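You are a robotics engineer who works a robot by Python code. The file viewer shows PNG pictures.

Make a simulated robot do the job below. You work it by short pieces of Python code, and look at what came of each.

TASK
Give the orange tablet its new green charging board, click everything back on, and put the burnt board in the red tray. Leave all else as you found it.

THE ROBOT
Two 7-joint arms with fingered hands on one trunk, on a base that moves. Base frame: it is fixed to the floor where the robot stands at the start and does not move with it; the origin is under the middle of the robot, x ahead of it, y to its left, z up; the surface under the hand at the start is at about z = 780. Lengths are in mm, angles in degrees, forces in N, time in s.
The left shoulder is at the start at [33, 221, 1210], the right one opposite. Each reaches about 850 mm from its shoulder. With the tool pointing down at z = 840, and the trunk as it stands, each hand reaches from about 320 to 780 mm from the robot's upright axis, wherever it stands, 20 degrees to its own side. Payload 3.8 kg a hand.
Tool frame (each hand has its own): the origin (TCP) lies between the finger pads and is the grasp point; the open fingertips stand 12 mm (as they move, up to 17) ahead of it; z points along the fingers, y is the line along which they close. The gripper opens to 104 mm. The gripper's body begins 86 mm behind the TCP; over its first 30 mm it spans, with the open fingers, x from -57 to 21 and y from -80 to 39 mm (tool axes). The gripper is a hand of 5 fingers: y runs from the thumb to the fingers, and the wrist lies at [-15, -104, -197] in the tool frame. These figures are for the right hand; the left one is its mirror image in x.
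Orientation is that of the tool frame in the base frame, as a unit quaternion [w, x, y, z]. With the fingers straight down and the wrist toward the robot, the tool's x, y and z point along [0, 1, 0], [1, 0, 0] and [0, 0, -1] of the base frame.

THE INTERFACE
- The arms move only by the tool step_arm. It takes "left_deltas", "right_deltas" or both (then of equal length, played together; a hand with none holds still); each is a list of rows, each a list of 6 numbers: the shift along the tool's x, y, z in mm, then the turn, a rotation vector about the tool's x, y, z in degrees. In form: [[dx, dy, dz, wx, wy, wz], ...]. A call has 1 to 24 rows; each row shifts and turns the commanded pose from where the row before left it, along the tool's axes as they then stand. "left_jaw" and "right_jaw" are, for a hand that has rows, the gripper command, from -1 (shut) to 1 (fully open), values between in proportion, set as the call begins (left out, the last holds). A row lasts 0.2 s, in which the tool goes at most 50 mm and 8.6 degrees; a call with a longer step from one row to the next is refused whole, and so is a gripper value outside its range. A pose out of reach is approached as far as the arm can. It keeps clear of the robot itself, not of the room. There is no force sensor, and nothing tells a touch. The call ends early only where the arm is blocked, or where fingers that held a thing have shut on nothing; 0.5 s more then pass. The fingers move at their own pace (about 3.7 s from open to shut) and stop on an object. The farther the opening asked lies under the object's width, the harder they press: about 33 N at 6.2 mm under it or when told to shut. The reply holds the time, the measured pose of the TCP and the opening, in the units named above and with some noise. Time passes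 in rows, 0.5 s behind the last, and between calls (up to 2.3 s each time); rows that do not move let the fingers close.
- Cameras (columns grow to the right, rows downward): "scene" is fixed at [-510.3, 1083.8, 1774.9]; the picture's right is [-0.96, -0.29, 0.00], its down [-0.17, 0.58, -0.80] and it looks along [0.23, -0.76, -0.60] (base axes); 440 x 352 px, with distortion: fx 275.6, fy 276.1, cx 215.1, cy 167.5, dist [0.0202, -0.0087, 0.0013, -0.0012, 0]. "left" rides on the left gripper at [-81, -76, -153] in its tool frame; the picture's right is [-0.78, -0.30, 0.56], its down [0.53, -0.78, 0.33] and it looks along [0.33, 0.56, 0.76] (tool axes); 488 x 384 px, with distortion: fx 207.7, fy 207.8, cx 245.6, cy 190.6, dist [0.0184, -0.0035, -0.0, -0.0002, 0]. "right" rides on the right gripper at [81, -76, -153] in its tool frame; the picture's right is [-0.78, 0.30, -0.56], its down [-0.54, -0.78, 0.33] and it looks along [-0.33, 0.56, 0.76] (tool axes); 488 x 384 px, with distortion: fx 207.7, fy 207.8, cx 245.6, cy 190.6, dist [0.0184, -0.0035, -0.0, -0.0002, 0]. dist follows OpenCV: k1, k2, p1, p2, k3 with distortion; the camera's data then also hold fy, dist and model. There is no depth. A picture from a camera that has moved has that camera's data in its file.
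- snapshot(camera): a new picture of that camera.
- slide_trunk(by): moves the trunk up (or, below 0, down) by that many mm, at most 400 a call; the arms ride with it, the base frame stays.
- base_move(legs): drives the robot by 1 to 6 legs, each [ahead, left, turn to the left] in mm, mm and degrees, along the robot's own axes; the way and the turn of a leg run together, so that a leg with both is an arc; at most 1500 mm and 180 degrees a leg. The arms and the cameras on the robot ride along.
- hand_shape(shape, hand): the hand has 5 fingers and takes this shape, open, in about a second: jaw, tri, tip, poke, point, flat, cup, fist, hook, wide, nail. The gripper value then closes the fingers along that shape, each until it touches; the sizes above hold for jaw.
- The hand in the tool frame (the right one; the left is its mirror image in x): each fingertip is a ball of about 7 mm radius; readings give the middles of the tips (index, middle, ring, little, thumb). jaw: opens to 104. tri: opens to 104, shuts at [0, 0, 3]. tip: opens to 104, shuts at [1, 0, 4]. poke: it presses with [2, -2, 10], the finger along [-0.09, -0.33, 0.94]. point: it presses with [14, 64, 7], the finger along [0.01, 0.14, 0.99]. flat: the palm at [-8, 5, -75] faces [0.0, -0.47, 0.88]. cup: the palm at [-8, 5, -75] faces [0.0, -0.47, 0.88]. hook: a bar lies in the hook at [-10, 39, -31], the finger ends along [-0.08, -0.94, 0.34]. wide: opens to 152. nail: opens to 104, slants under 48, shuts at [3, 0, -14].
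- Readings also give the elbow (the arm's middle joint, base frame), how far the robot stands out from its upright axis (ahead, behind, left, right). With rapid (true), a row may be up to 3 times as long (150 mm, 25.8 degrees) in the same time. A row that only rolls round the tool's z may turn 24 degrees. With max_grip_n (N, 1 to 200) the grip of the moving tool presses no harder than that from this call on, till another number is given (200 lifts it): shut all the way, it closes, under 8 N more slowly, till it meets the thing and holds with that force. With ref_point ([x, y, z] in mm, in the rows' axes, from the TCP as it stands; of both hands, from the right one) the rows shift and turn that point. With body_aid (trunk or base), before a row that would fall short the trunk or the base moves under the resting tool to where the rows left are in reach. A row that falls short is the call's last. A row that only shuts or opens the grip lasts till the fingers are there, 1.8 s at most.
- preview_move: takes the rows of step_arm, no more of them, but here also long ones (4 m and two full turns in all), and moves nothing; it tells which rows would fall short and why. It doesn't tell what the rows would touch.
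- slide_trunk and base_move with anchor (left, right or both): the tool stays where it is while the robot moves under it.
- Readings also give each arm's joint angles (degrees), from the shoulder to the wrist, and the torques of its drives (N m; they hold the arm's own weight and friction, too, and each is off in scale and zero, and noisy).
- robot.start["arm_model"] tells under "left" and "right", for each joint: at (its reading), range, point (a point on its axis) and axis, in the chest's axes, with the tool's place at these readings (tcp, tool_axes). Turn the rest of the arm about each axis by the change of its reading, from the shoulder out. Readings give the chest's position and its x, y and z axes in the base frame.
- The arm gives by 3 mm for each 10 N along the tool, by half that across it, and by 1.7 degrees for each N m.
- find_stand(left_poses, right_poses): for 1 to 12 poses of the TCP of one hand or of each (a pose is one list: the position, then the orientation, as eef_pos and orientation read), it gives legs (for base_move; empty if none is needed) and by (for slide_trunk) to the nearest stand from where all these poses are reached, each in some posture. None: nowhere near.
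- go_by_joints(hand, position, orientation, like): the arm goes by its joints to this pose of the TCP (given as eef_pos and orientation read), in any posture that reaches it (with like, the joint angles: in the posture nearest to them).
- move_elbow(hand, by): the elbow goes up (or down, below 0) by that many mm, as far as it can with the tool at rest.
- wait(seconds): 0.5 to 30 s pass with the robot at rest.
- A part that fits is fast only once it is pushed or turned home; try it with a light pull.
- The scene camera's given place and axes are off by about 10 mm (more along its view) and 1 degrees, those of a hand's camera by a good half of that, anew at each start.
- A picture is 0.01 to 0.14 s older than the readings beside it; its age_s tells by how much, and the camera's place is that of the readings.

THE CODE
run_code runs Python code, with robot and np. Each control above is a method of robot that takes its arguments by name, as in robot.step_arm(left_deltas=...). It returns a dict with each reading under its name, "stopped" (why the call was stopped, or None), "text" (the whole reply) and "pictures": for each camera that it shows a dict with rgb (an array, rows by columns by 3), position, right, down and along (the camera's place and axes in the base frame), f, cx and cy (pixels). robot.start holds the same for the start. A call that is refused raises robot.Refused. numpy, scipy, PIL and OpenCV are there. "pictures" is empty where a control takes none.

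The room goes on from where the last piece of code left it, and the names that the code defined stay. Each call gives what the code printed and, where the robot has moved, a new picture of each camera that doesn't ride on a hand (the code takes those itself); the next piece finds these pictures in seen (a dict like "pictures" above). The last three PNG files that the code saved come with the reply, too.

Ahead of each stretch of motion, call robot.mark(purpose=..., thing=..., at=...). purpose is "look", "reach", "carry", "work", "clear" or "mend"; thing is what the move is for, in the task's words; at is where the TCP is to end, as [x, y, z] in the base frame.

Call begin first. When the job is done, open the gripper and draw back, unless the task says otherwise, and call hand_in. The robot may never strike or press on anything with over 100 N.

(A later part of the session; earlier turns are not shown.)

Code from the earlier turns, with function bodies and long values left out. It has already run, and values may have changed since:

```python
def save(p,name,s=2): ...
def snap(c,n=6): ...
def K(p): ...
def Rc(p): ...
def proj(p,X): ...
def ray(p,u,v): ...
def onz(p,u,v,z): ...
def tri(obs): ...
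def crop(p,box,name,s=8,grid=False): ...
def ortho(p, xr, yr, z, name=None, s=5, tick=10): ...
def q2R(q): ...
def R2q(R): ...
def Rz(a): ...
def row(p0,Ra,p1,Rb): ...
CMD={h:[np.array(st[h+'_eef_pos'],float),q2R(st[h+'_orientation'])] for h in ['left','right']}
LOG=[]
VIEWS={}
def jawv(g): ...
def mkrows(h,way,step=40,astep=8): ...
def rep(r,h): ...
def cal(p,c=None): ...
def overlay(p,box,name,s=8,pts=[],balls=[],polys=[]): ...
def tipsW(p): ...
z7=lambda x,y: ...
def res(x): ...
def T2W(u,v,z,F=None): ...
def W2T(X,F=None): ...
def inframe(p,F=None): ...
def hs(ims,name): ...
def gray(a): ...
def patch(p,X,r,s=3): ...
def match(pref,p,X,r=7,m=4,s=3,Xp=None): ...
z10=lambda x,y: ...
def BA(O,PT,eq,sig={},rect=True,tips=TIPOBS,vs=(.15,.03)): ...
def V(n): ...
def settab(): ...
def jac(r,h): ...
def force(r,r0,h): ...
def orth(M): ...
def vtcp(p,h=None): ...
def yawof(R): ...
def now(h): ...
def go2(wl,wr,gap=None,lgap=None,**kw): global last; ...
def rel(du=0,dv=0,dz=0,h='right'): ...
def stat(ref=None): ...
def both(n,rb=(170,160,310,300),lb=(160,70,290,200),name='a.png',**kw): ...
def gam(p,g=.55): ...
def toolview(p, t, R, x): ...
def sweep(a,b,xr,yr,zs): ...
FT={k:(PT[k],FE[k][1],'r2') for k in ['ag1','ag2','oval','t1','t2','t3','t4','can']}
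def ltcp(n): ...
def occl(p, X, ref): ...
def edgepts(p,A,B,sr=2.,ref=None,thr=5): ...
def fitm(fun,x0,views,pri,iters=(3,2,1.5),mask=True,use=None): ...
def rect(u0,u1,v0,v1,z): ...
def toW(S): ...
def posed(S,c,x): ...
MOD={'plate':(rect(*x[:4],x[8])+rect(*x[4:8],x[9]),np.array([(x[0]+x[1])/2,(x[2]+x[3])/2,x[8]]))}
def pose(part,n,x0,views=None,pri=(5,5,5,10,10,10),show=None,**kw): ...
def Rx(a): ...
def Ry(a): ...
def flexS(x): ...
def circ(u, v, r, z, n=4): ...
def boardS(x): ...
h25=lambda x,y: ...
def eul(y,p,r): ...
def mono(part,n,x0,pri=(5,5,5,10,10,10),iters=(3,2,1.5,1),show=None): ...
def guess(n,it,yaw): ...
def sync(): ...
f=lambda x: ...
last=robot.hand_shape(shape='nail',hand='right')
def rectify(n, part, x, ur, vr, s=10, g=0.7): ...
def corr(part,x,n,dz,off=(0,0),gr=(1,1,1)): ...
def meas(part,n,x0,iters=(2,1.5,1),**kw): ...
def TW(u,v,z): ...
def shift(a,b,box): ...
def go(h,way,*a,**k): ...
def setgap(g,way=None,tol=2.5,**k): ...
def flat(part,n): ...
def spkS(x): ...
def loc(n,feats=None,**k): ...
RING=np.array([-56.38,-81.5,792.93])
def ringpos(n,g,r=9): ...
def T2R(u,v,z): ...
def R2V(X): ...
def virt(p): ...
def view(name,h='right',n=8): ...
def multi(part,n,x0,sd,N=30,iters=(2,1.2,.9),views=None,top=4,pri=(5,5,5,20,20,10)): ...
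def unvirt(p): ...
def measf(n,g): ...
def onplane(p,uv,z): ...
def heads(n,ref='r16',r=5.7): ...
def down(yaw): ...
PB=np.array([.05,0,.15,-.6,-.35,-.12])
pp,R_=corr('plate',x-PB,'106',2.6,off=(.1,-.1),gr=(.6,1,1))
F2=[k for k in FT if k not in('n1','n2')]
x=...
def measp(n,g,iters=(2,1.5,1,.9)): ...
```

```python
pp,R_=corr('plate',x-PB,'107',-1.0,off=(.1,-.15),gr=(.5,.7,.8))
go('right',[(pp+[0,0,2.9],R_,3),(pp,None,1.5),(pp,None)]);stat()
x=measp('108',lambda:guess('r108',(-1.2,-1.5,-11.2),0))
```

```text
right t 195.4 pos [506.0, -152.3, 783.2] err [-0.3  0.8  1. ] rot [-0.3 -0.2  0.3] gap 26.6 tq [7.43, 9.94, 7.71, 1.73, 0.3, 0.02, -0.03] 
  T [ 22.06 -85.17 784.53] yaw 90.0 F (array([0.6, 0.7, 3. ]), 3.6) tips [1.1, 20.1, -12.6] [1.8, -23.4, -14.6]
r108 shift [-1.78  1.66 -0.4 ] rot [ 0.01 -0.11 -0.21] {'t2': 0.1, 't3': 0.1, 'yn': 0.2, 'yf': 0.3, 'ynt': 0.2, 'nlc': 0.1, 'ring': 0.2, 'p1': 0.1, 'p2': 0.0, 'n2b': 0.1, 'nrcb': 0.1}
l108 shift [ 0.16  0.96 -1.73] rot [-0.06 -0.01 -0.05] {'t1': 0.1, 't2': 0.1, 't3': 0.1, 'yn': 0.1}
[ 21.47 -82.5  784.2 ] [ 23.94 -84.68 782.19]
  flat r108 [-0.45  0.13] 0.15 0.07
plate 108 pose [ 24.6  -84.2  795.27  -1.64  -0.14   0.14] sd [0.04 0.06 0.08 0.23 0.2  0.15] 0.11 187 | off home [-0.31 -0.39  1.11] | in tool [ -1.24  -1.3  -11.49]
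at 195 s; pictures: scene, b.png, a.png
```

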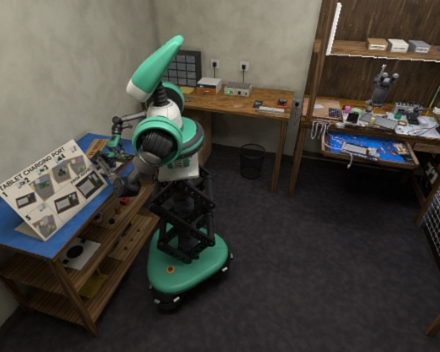

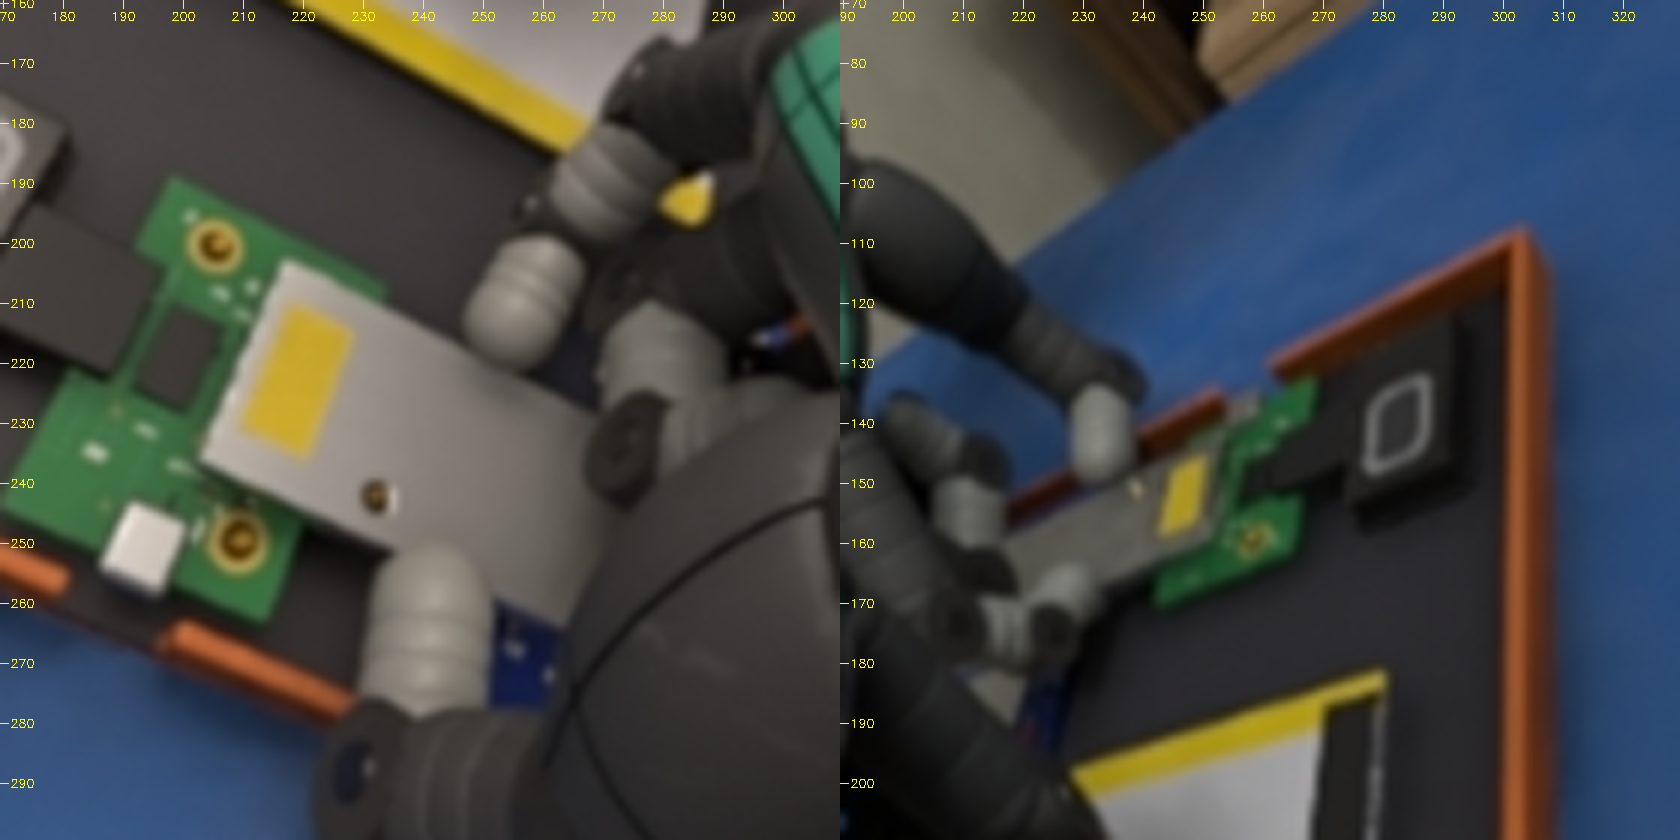

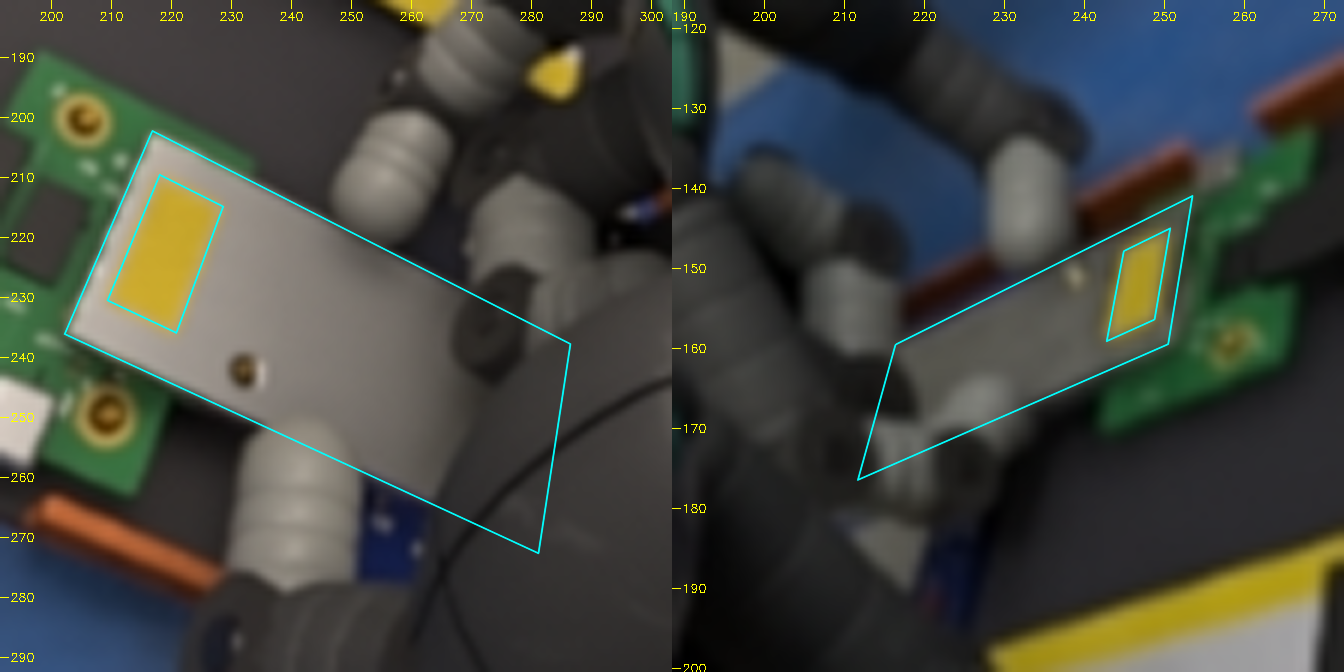

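```python
robot.mark(purpose='work',thing='cover plate',at=[float(a) for a in T2R(22,-82.5,782.5)])
pp=rel(.1,-.4,-5.5)
go('right',[(pp,None,2),(pp,None)],gap=15,max_grip_n=12);stat()
x=measp('109',np.r_[MOD['plate'][1]+[0,0,.5],-1,-.3,0])
```

```text
right t 196.3 pos [506.1, -152.4, 782.7] err [-0.2  1.1  6. ] rot [-0.7 -0.3  0.2] gap 26.0 tq [4.37, 9.52, 5.02, 1.33, -0.23, -0.24, -0.13] 
  T [ 22.31 -85.76 785.63] yaw 89.99 F (array([2.2, 0.2, 9.2]), 9.2) tips [1.1, 20.1, -12.6] [2.7, -21.4, -14.4]
r109 shift [-2.01  2.39 -1.95] rot [ 0.04 -0.19 -0.13] {'t2': 0.1, 't3': 0.0, 'yn': 0.2, 'yf': 0.4, 'ynt': 0.1, 'nlc': 0.1, 'ring': 0.2, 'p1': 0.1, 'p2': 0.1, 'n2b': 0.2, 'nrcb': 0.0}
l109 shift [-0.24  1.82 -1.58] rot [-0.04 -0.03 -0.02] {'t1': 0.1, 't2': 0.1, 't3': 0.1, 'yn': 0.1}
[ 21.79 -82.35 783.86] [ 24.03 -85.08 776.69]
  flat r109 [-0.41  0.13] 0.11 0.08
plate 109 pose [ 24.73 -84.01 794.61  -0.77  -0.36  -0.11] sd [0.04 0.06 0.08 0.24 0.19 0.14] 0.09 182 | off home [-0.18 -0.2   0.45] | in tool [ -1.14  -1.33 -11.13]
at 196 s; pictures: scene, b.png, a.png
```

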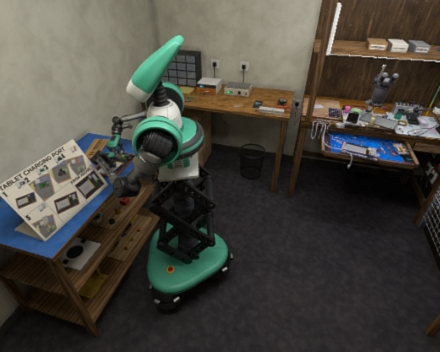

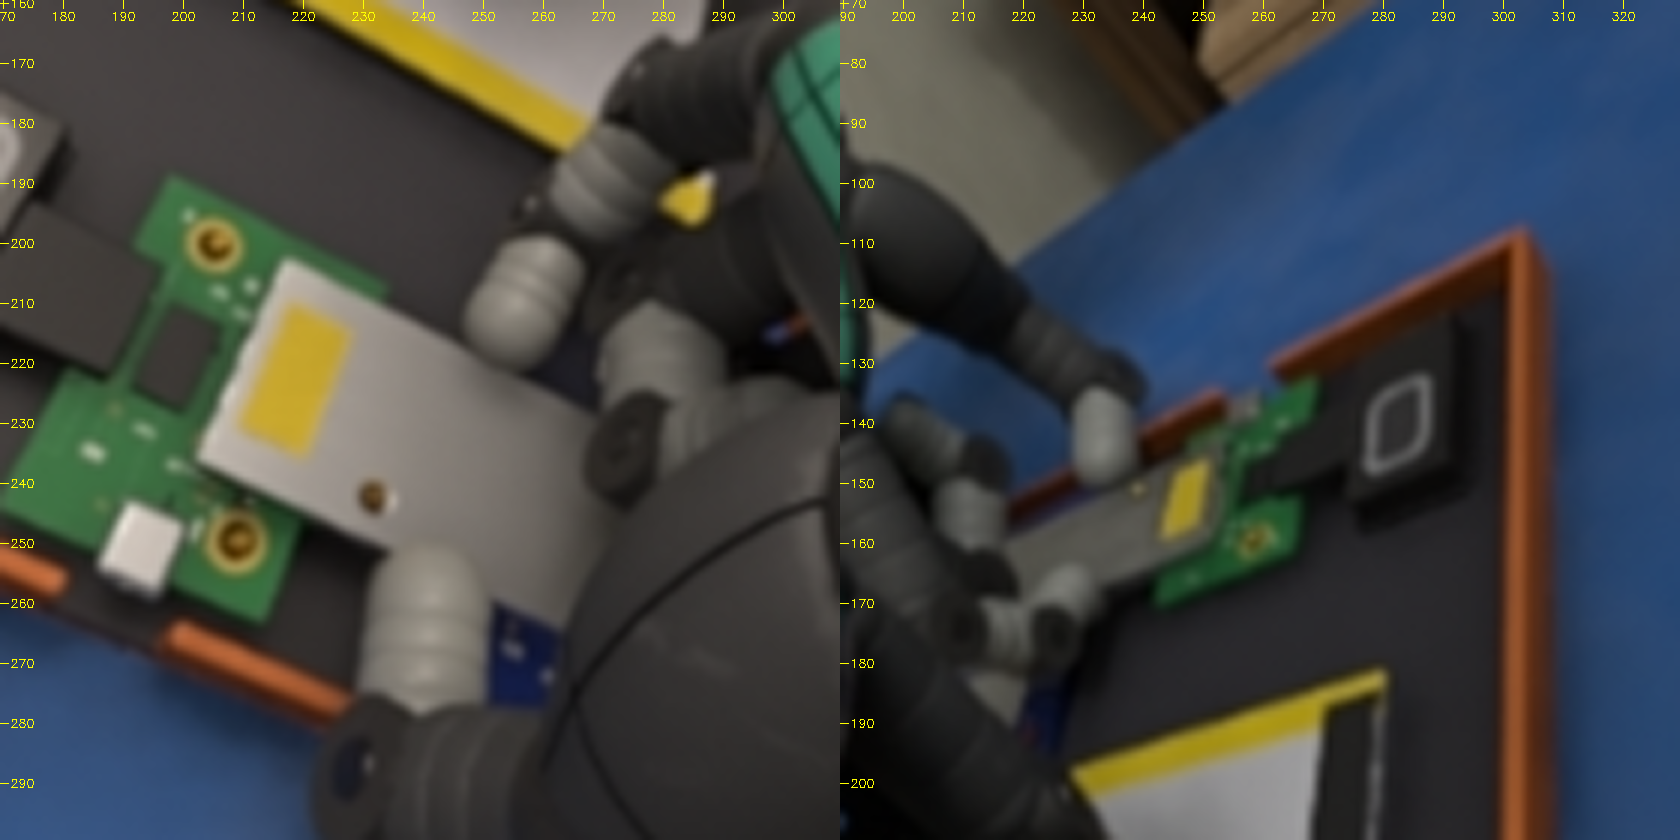

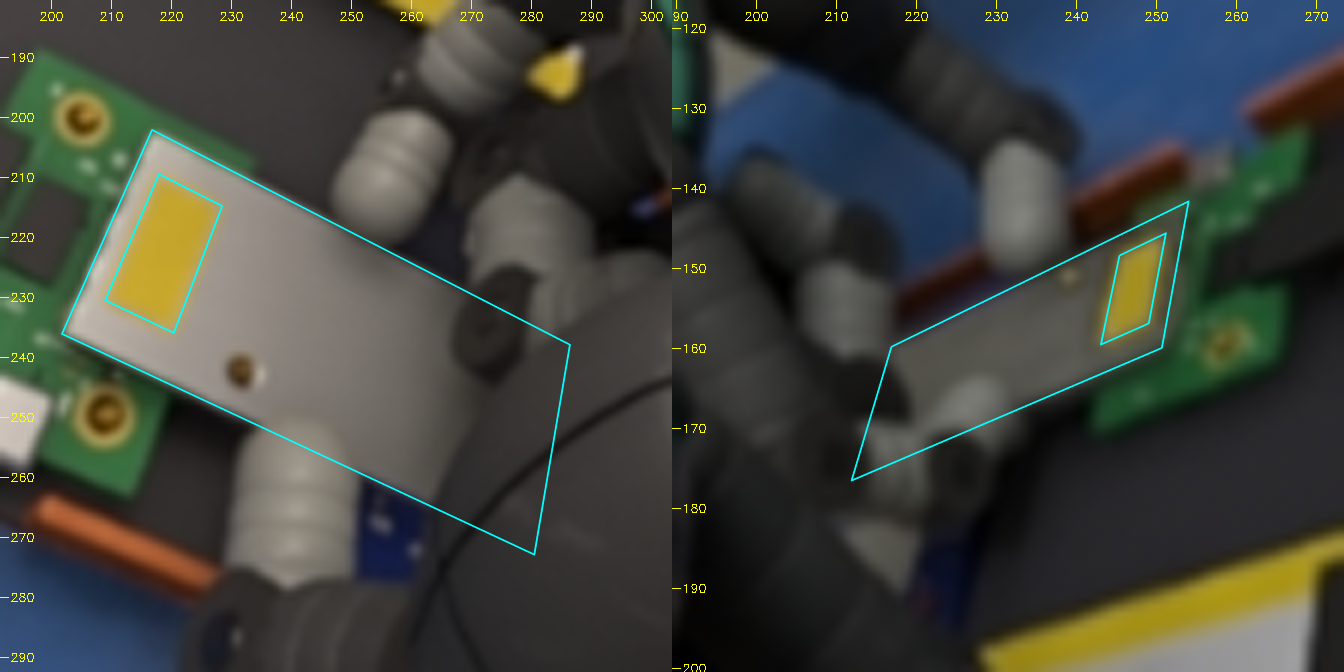

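```python
pp=rel(.2,-.3,-3.5)
go('right',[(pp,None,2)]);stat()
x=measp('110',np.r_[MOD['plate'][1]+[0,0,.4],-1,-.3,0])
pp=T2R(24.3,-84.4,784.5)
go('right',[(pp+[0,0,-2.5],None,5),(pp,None,1.3),(pp,None)]);stat()
x=measp('111',np.r_[MOD['plate'][1]+[0,0,.4],-1,-.3,0])
```

```text
right t 196.9 pos [507.0, -153.1, 783.5] err [ 0.5  0.7 10.3] rot [-0.9 -0.4  0.2] gap 26.0 tq [2.7, 7.83, 3.23, -1.05, -1.08, 0.52, -0.37] 
  T [ 21.79 -86.04 785.09] yaw 90.03 F (array([-0.7, -1.2, 18.1]), 17.0) tips [1.1, 20.1, -12.6] [2.7, -21.4, -14.4]
r110 shift [-0.99  2.78 -1.42] rot [ 0.03 -0.08 -0.2 ] {'t2': 0.1, 't3': 0.1, 'yn': 0.2, 'yf': 0.4, 'ynt': 0.3, 'nlc': 0.1, 'ring': 0.2, 'p1': 0.0, 'p2': 0.1, 'n2b': 0.1, 'nrcb': 0.0}
l110 shift [-0.51  1.79 -1.31] rot [-0.04 -0.01  0.02] {'t1': 0.1, 't2': 0.1, 't3': 0.1, 'yn': 0.2}
[ 21.95 -82.33 783.71] [ 24.23 -85.38 773.19]
  flat r110 [-0.41  0.13] 0.12 0.06
plate 110 pose [ 24.78 -83.92 794.42  -0.8   -0.18  -0.18] sd [0.04 0.06 0.08 0.24 0.19 0.14] 0.09 186 | off home [-0.14 -0.11  0.27] | in tool [ -1.03  -1.3  -11.07]
right t 198.0 pos [503.9, -152.2, 784.6] err [-2.7  0.7  0.1] rot [-0.2 -0.2  0.3] gap 26.0 tq [7.48, 10.12, 8.49, 2.48, 0.8, -0.25, 0.02] 
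  T [ 21.27 -86.16 784.43] yaw 90.12 F (array([ 1.7,  0.4, -0.1]), 0.1) tips [1.1, 20.1, -12.6] [2.0, -22.7, -15.0]
r111 shift [-1.16  3.15  0.34] rot [ 0.09 -0.11 -0.12] {'t2': 0.1, 't3': 0.1, 'yn': 0.2, 'yf': 0.1, 'ynt': 0.2, 'nlc': 0.1, 'ring': 0.3, 'p1': 0.1, 'p2': 0.1, 'n2b': 0.1, 'nrcb': 0.1}
l111 shift [-0.25  2.35 -1.18] rot [0.09 0.03 0.04] {'t1': 0.1, 't2': 0.1, 't3': 0.1, 'yn': 0.1}
[ 21.47 -82.22 784.81] [ 24.3 -84.4 784.5]
  flat r111 [-0.4   0.12] 0.08 0.08
plate 111 pose [ 24.32 -84.24 795.51   0.02  -0.63  -0.6 ] sd [0.04 0.06 0.08 0.24 0.19 0.14] 0.09 186 | off home [-0.59 -0.42  1.35] | in tool [ -1.01  -1.64 -11.09]
at 198 s; pictures: scene, b.png, a.png
```

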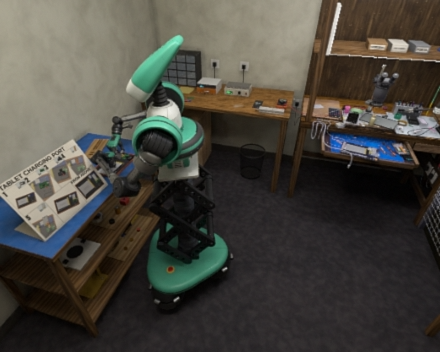

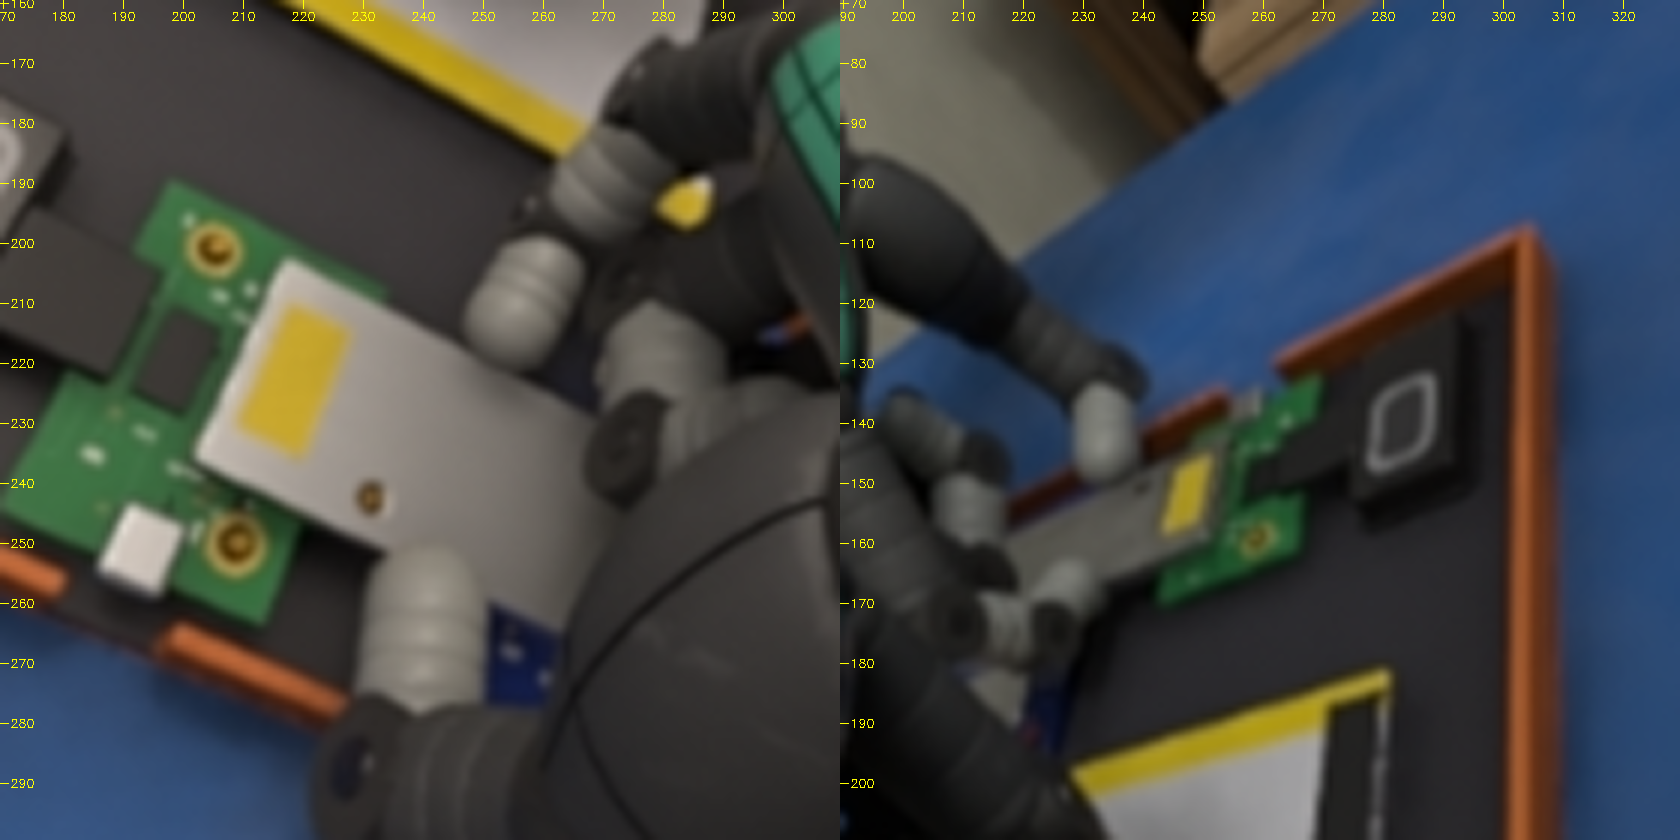

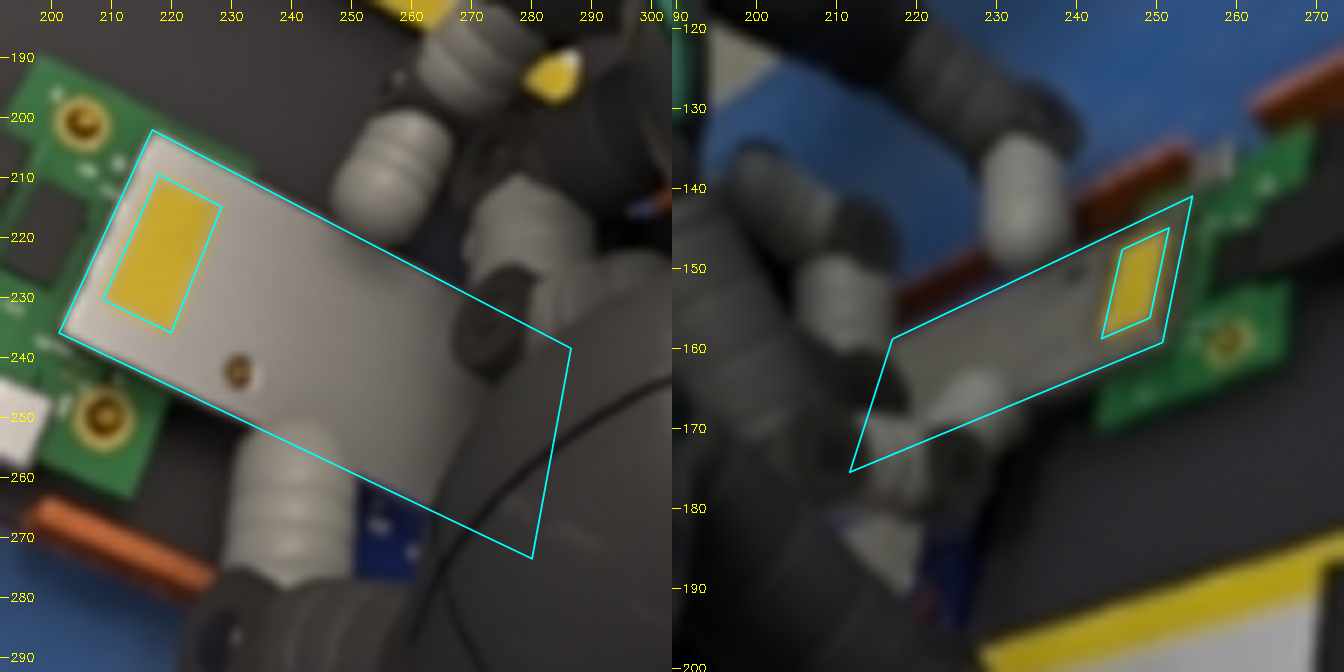

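```python
tk=[k for k in LOG[0] if 'time' in k or k=='t'];print(tk)
for i,l in enumerate(LOG[:32]):
    if 'right_eef_pos' in l:
        print(i,l[tk[0]],W2T(l['right_eef_pos']),l['right_finger_gap'],force(l,LOG[max(i-1,0)],'right'),l['stopped'])
for n in ['6','7','8','9','10','15','16','17','21','22','23']:
    print(n,W2T(VIEWS['r'+n]['cmd'][0]),W2T(ltcp('r'+n)[0]))
hs([ortho(gam(inframe(V(n)),.7),(-20,65),(-110,-60),794.2,None,8) for n in ['r9','r110','r111']],'a.png')
hs([ortho(gam(inframe(V(n)),.7),(-20,65),(-110,-60),794.2,None,8) for n in ['l9','l110','l111']],'b.png')
```

```text
['time']
0 2.4 [  -8.42 -148.09  957.7 ] 70.4 (array([-0., -0., -0.]), 0.0) None
1 3.8 [   6.19 -110.43  903.7 ] 47.0 (array([ 2.1, -0.3, -3.2]), -2.4) None
2 5.0 [ 20.29 -81.52 866.4 ] 47.0 (array([ 0.6, -1. ,  0.3]), -0.6) None
3 7.9 [ 20.5 -81.6 866.4] 47.0 (array([ 0.5,  0.1, -0.4]), -0.2) None
4 9.5 [ 20.2  -81.62 866.6 ] 47.0 (array([-0.2, -0.3,  0.2]), -0.1) None
5 11.2 [ 20.1  -81.73 866.5 ] 47.0 (array([ 0.1,  0.4, -0.5]), -0.0) None
6 12.6 [ 30.47 -82.34 798.5 ] 43.1 (array([ 0.1, -0.2,  0.4]), 0.2) None
7 13.8 [ 30.1  -81.26 786.8 ] 43.1 (array([-0. , -0.7,  0.6]), -0.1) None
8 16.1 [ 29.89 -81.17 787.1 ] 20.6 (array([ 0.1,  0.5, -0.2]), 0.3) None
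9 17.4 [ 29.44 -83.41 783.8 ] 30.6 (array([ 0.2,  0.3, -0.9]), -0.5) None
10 18.7 [ 29.35 -83.62 784.1 ] 27.0 (array([ 0.4, -0.5,  0.8]), 0.3) None
11 20.1 [ 28.9  -82.84 791.  ] 26.3 (array([-0.3,  0.4, -1. ]), -0.6) None
12 22.6 [  63.54 -186.86  788.8 ] 26.3 (array([ 0.6,  1.1, -0.6]), 0.7) None
13 23.9 [  63.16 -188.79  778.  ] 26.3 (array([ 0.3, -0.2, -0.5]), -0.7) None
14 25.4 [  61.61 -188.09  777.1 ] 37.1 (array([ 0.1, -0.2,  0.5]), 0.3) None
15 26.9 [  39.54 -119.01  810.1 ] 37.1 (array([-0.6, -0.1, -0. ]), -0.3) None
16 28.4 [ 26.74 -83.59 795.2 ] 21.3 (array([-0.2, -0.1,  0.1]), -0.1) None
17 29.9 [ 26.59 -84.3  783.4 ] 21.2 (array([-0. , -0.3,  1.3]), 1.0) None
18 31.8 [ 25.63 -83.36 783.1 ] 8.7 (array([ 1.9,  1.6, -0.8]), 1.3) None
19 33.5 [ 26.32 -81.71 791.4 ] 7.8 (array([-1.8, -1.7, -0.1]), -2.3) None
20 35.2 [  -6.2  -172.19  784.4 ] 7.8 (array([ 0.5,  1.1, -0.5]), 0.8) None
21 36.4 [  -8.42 -170.44  778.6 ] 7.8 (array([ 0. , -0.1,  0.1]), -0.0) None
22 37.0 [  -8.05 -170.01  776.1 ] 7.8 (array([ 0.1, -0. , -0.4]), -0.3) None
23 38.7 [  -7.82 -170.4   776.  ] 18.9 (array([-0.1, -0. ,  0.3]), 0.2) None
24 39.6 [ -14.98 -159.35  804.4 ] 18.9 (array([-0. , -0. , -0.2]), -0.3) None
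25 41.0 [-52.87 -83.02 791.3 ] 43.4 (array([-1.1, -1.7,  2.7]), 0.4) None
26 42.1 [-52.66 -86.21 781.1 ] 43.5 (array([0.3, 0.6, 3.6]), 4.3) None
27 43.4 [-50.95 -86.29 781.3 ] 40.2 (array([ 0.2, -1.6,  0.2]), -1.7) None
28 45.2 [-52.3  -85.58 791.4 ] 38.0 (array([-0.2,  1.7, -4.5]), -2.5) None
29 47.1 [ -83.33 -180.27  786.2 ] 38.0 (array([ 0.5,  1.3, -0.4]), 1.2) None
30 48.0 [ -84.53 -180.35  779.1 ] 37.7 (array([-0.3, -0.3,  0.5]), 0.0) None
31 49.5 [ -81.67 -179.66  780.9 ] 46.1 (array([ 0.1,  0.4, -1. ]), -0.5) None
6 [ 30.36 -82.91 800.  ] [ 29.54 -83.61 798.72]
7 [ 30.36 -82.91 785.8 ] [ 28.72 -82.26 786.47]
8 [ 30.36 -82.91 785.8 ] [ 28.4  -82.15 786.59]
9 [ 30.36 -83.91 783.3 ] [ 28.68 -83.68 785.33]
10 [ 30.36 -83.91 791.3 ] [ 28.11 -83.04 791.37]
15 [ 25.8 -83.7 781. ] [ 24.14 -84.19 781.87]
16 [ 25.8 -83.7 781. ] [ 24.72 -83.58 781.82]
17 [ 25.8 -83.7 791. ] [ 24.7  -82.86 791.07]
21 [-53.2  -86.55 778.59] [-53.67 -85.37 782.49]
22 [-53.2  -86.55 778.59] [-52.57 -86.16 781.4 ]
23 [-52.7  -86.55 790.59] [-53.21 -86.16 791.61]
at 198 s; pictures: a.png, b.png
```

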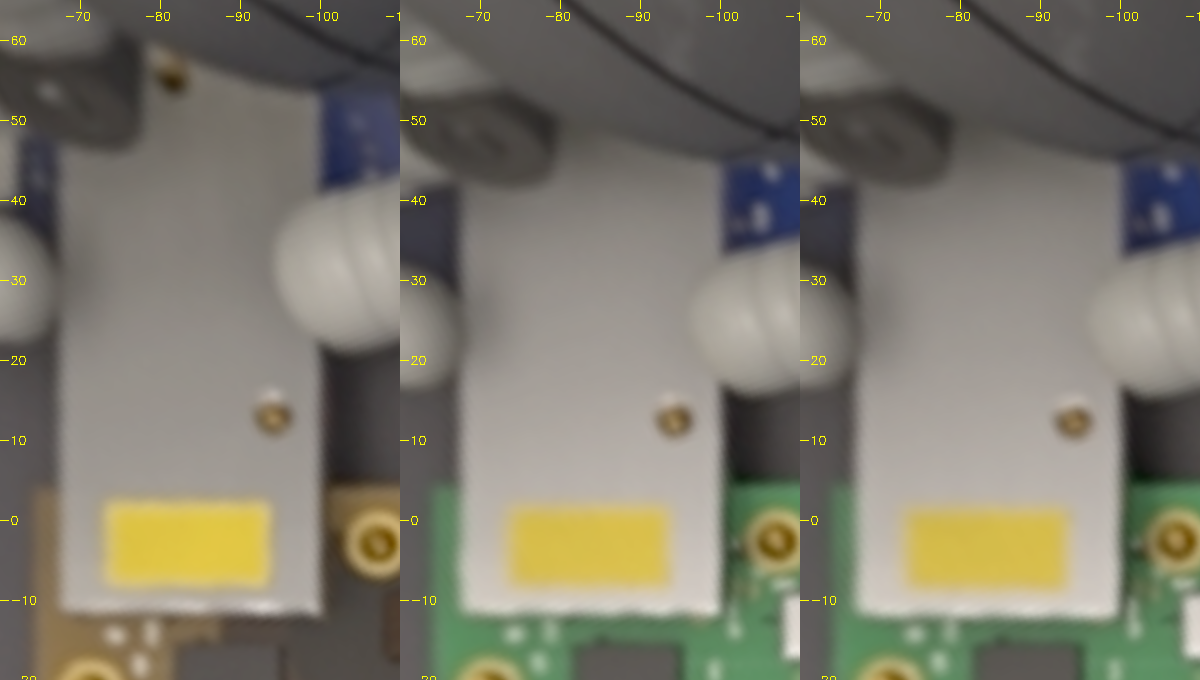

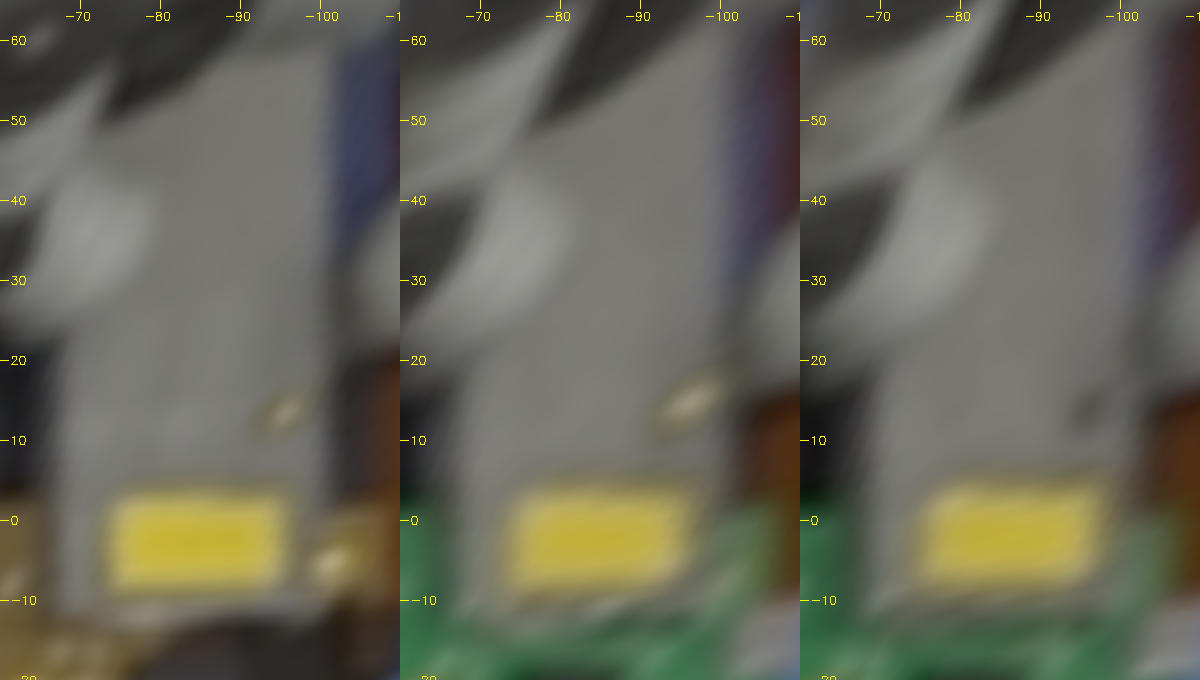

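```python
robot.mark(purpose='work',thing='cover plate',at=[float(a) for a in T2R(22,-82.5,783)])
go('right',[(rel(0,0,11),None,4),(rel(0,0,3),None,4),(rel(0,0,3),None)]);Rfree=last;stat()
x=measp('112',lambda:guess('r112',(-1.1,-1.5,-11.1),0))
```

```text
right t 199.3 pos [505.1, -151.9, 788.8] err [-1.5  1.   1.3] rot [-0.2 -0.2  0.3] gap 25.9 tq [7.24, 11.32, 9.01, 3.2, 0.77, 0.14, 0.0] 
  T [ 20.49 -86.01 789.  ] yaw 90.07 F (array([-0., -0., -0.]), 0.0) tips [1.1, 20.1, -12.6] [2.7, -22.7, -15.3]
r112 shift [-0.08  2.51  1.07] rot [-0.01 -0.12  0.06] {'t2': 0.1, 't3': 0.1, 'yn': 0.2, 'yf': 0.2, 'ynt': 0.2, 'nlc': 0.1, 'ring': 0.2, 'p1': 0.1, 'p2': 0.0, 'n2b': 0.0, 'nrcb': 0.0}
l112 shift [-0.13  2.37 -1.29] rot [0.14 0.09 0.13] {'t1': 0.1, 't2': 0.1, 't3': 0.0, 'yn': 0.1}
[ 21.77 -82.37 790.25] [ 24.3 -84.4 787.5]
  flat r112 [-0.35  0.16] 0.18 0.07
plate 112 pose [ 23.91 -84.34 801.    -0.08  -0.65  -2.38] sd [0.04 0.06 0.07 0.22 0.16 0.14] 0.09 196 | off home [-1.   -0.52  6.84] | in tool [ -0.27  -1.57 -11.02]
at 199 s; pictures: scene, b.png, a.png
```

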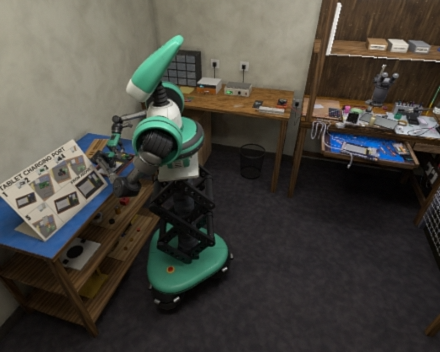

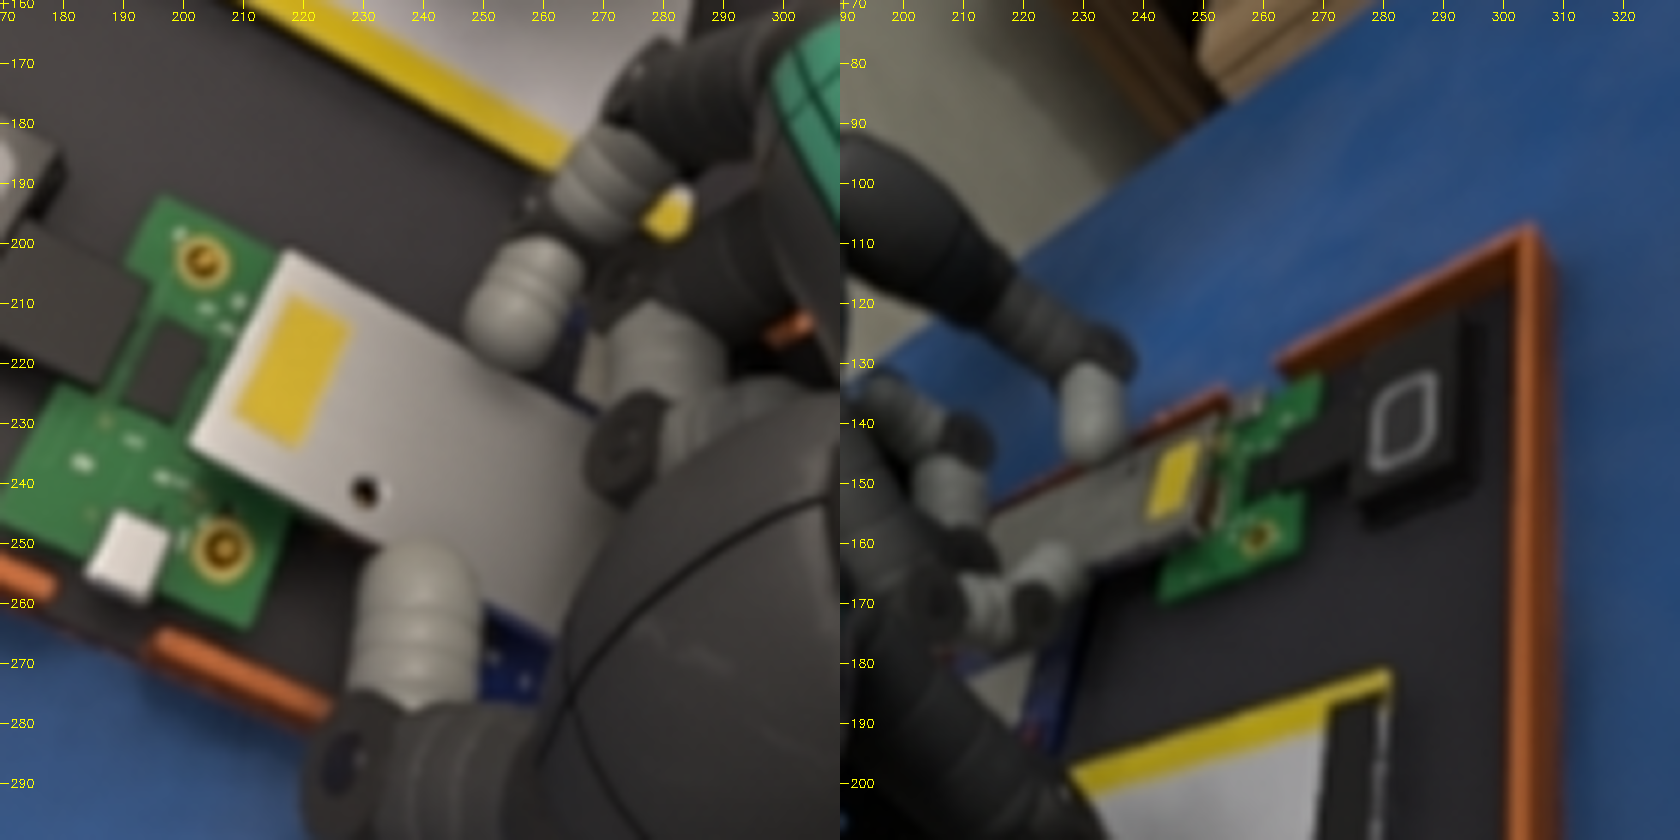

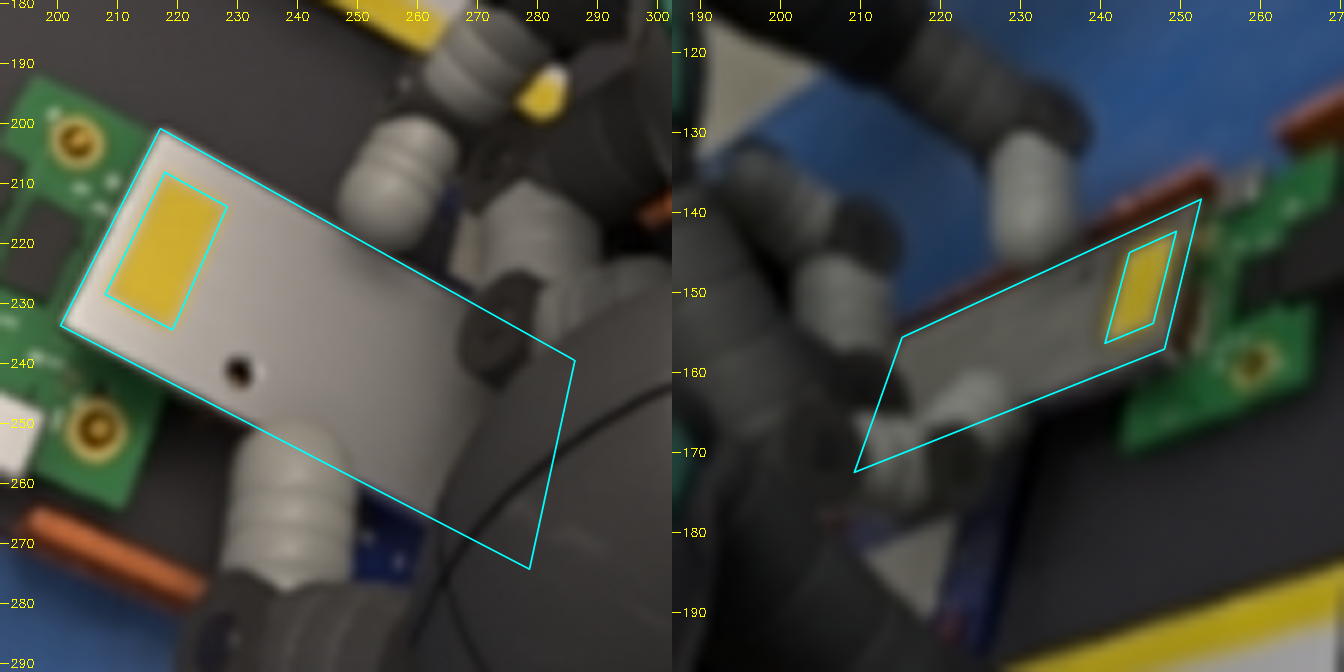

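```python
pp,R_=corr('plate',x-PB,'112',2.8,off=(-.1,-.1),gr=(.6,1,1))
go('right',[(pp+[0,0,1.8],R_,3),(pp,None),(pp,None)]);stat();Rfree=last
x=measp('113',lambda:guess('r113',(-.3,-1.5,-11.1),0))
```

```text
right t 200.1 pos [506.1, -152.0, 785.2] err [-1.4  0.6  1.6] rot [-0.3 -0.2  0. ] gap 25.5 tq [8.98, 10.26, 8.93, 2.47, 0.71, 0.16, -0.12] 
  T [ 22.16 -85.9  786.1 ] yaw 92.15 F (array([-0.5,  0.1,  0.2]), 0.4) tips [1.1, 20.1, -12.6] [1.9, -22.7, -14.4]
r113 shift [-0.7   3.36 -1.02] rot [ 0.01 -0.06  0.05] {'t2': 0.0, 't3': 0.1, 'yn': 0.2, 'yf': 1.3, 'ynt': 0.3, 'nlc': 0.1, 'ring': 0.1, 'p1': 0.0, 'p2': 0.1, 'n2b': 0.1, 'nrcb': 0.2}
l113 shift [ 0.18  2.55 -1.37] rot [0.14 0.07 0.14] {'t1': 0.1, 't2': 0.1, 't3': 0.0, 'yn': 0.1}
[ 22.66 -81.51 785.16] [ 25.12 -84.12 783.61]
  flat r113 [-0.33  0.12] 0.14 0.08
plate 113 pose [ 25.21 -83.32 795.56  -0.01  -2.16   0.19] sd [0.04 0.06 0.08 0.24 0.19 0.15] 0.11 189 | off home [0.3 0.5 1.4] | in tool [ -0.63  -1.61 -10.72]
at 200 s; pictures: scene, b.png, a.png
```

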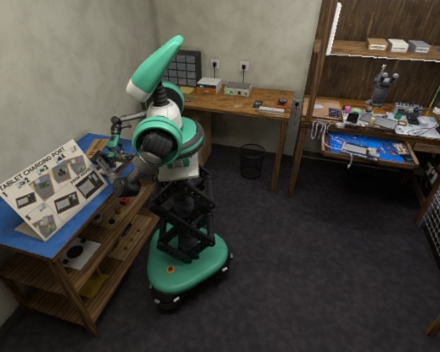

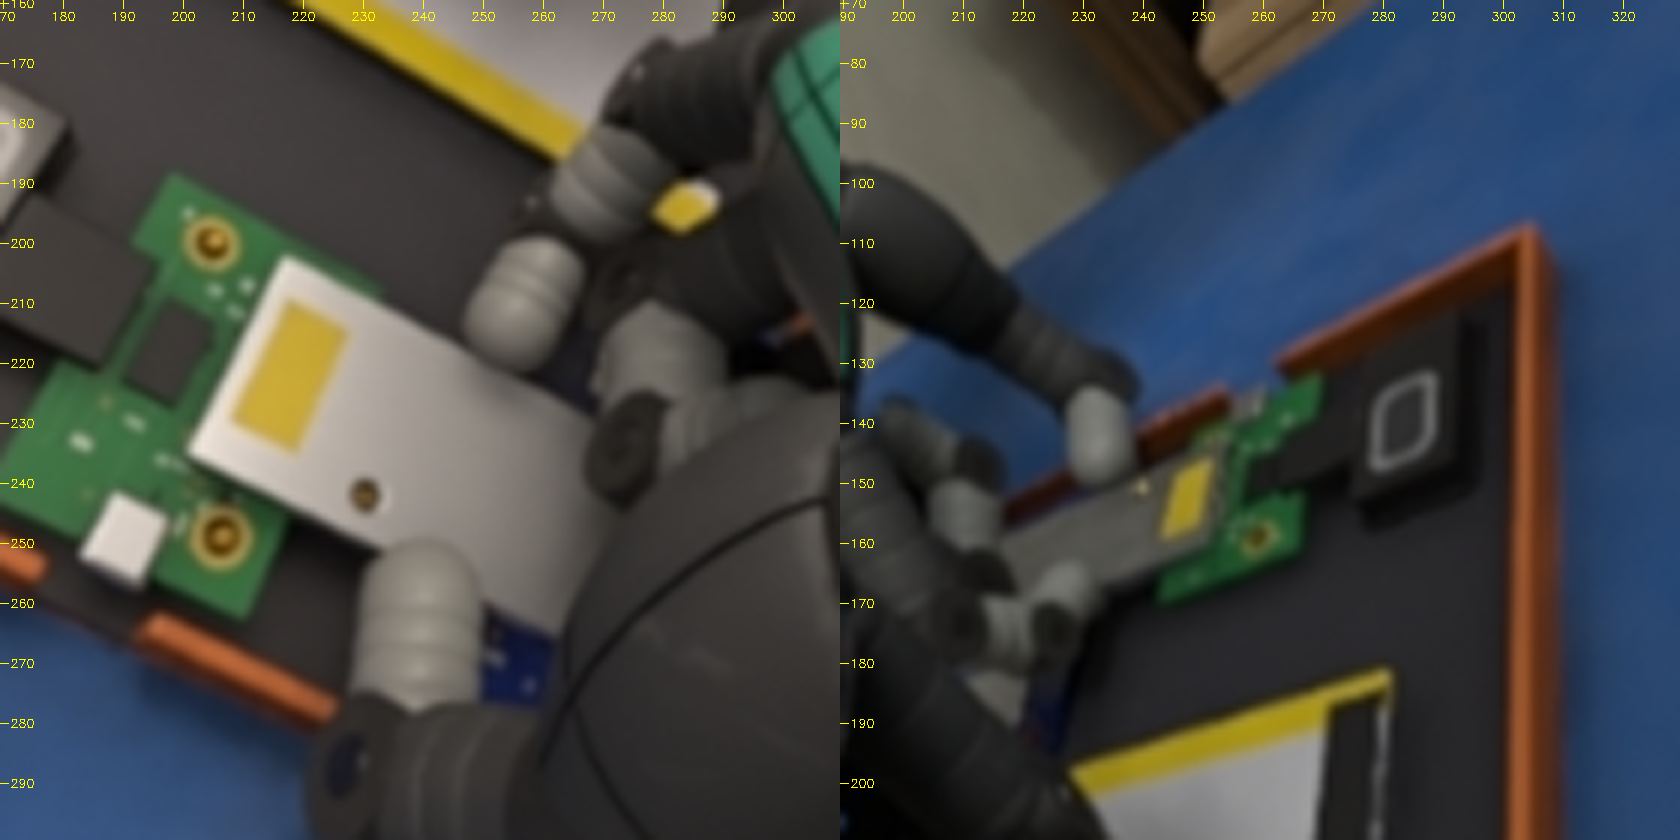

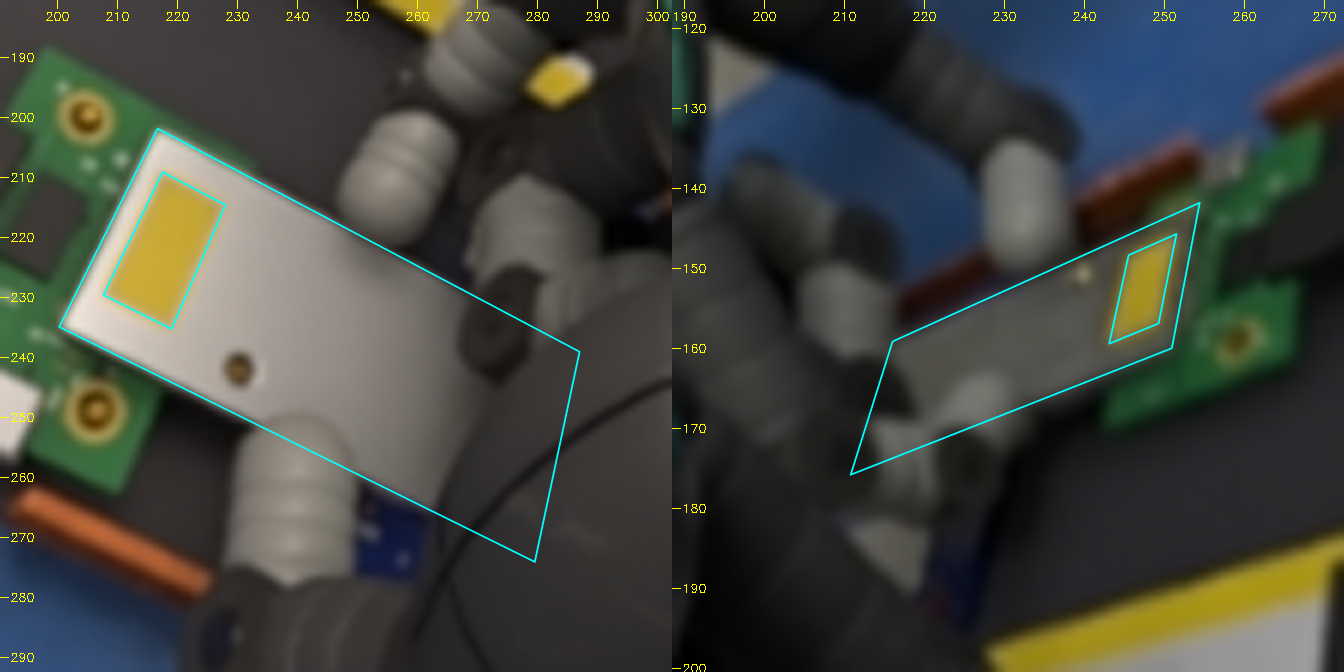

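```python
pp=rel(-.3,-.6,-2.3)
go('right',[(pp+[0,0,2],None),(pp,None),(pp,None)]);stat()
x=measp('114',np.r_[MOD['plate'][1]+[0,0,1],-1,-.5,0])
```

```text
right t 201.0 pos [505.0, -152.2, 784.0] err [-2.1  1.   2.7] rot [-0.4 -0.3  0. ] gap 25.3 tq [7.08, 10.66, 8.1, 2.59, 0.55, 0.43, -0.07] 
  T [ 20.96 -85.38 784.64] yaw 92.19 F (array([-0.4, -1.1,  2.9]), 1.9) tips [1.1, 20.1, -12.6] [1.9, -22.7, -14.4]
r114 shift [-0.12  2.01 -0.53] rot [-0.03 -0.12 -0.08] {'t2': 0.1, 't3': 0.2, 'yn': 0.2, 'yf': 1.2, 'ynt': 0.3, 'nlc': 0.0, 'ring': 0.1, 'p1': 0.1, 'p2': 0.1, 'n2b': 0.1, 'nrcb': 0.2}
l114 shift [-1.2   1.2  -0.68] rot [0.01 0.08 0.13] {'t1': 0.1, 't2': 0.1, 't3': 0.1, 'yn': 0.2}
[ 22.07 -82.18 784.28] [ 24.82 -84.72 781.31]
  flat r114 [-0.29  0.13] 0.12 0.07
plate 114 pose [ 24.89 -83.93 794.55  -0.18  -0.77   1.05] sd [0.04 0.06 0.08 0.26 0.2  0.15] 0.12 183 | off home [-0.02 -0.11  0.39] | in tool [ -0.93  -1.58 -10.64]
at 201 s; pictures: scene, b.png, a.png
```

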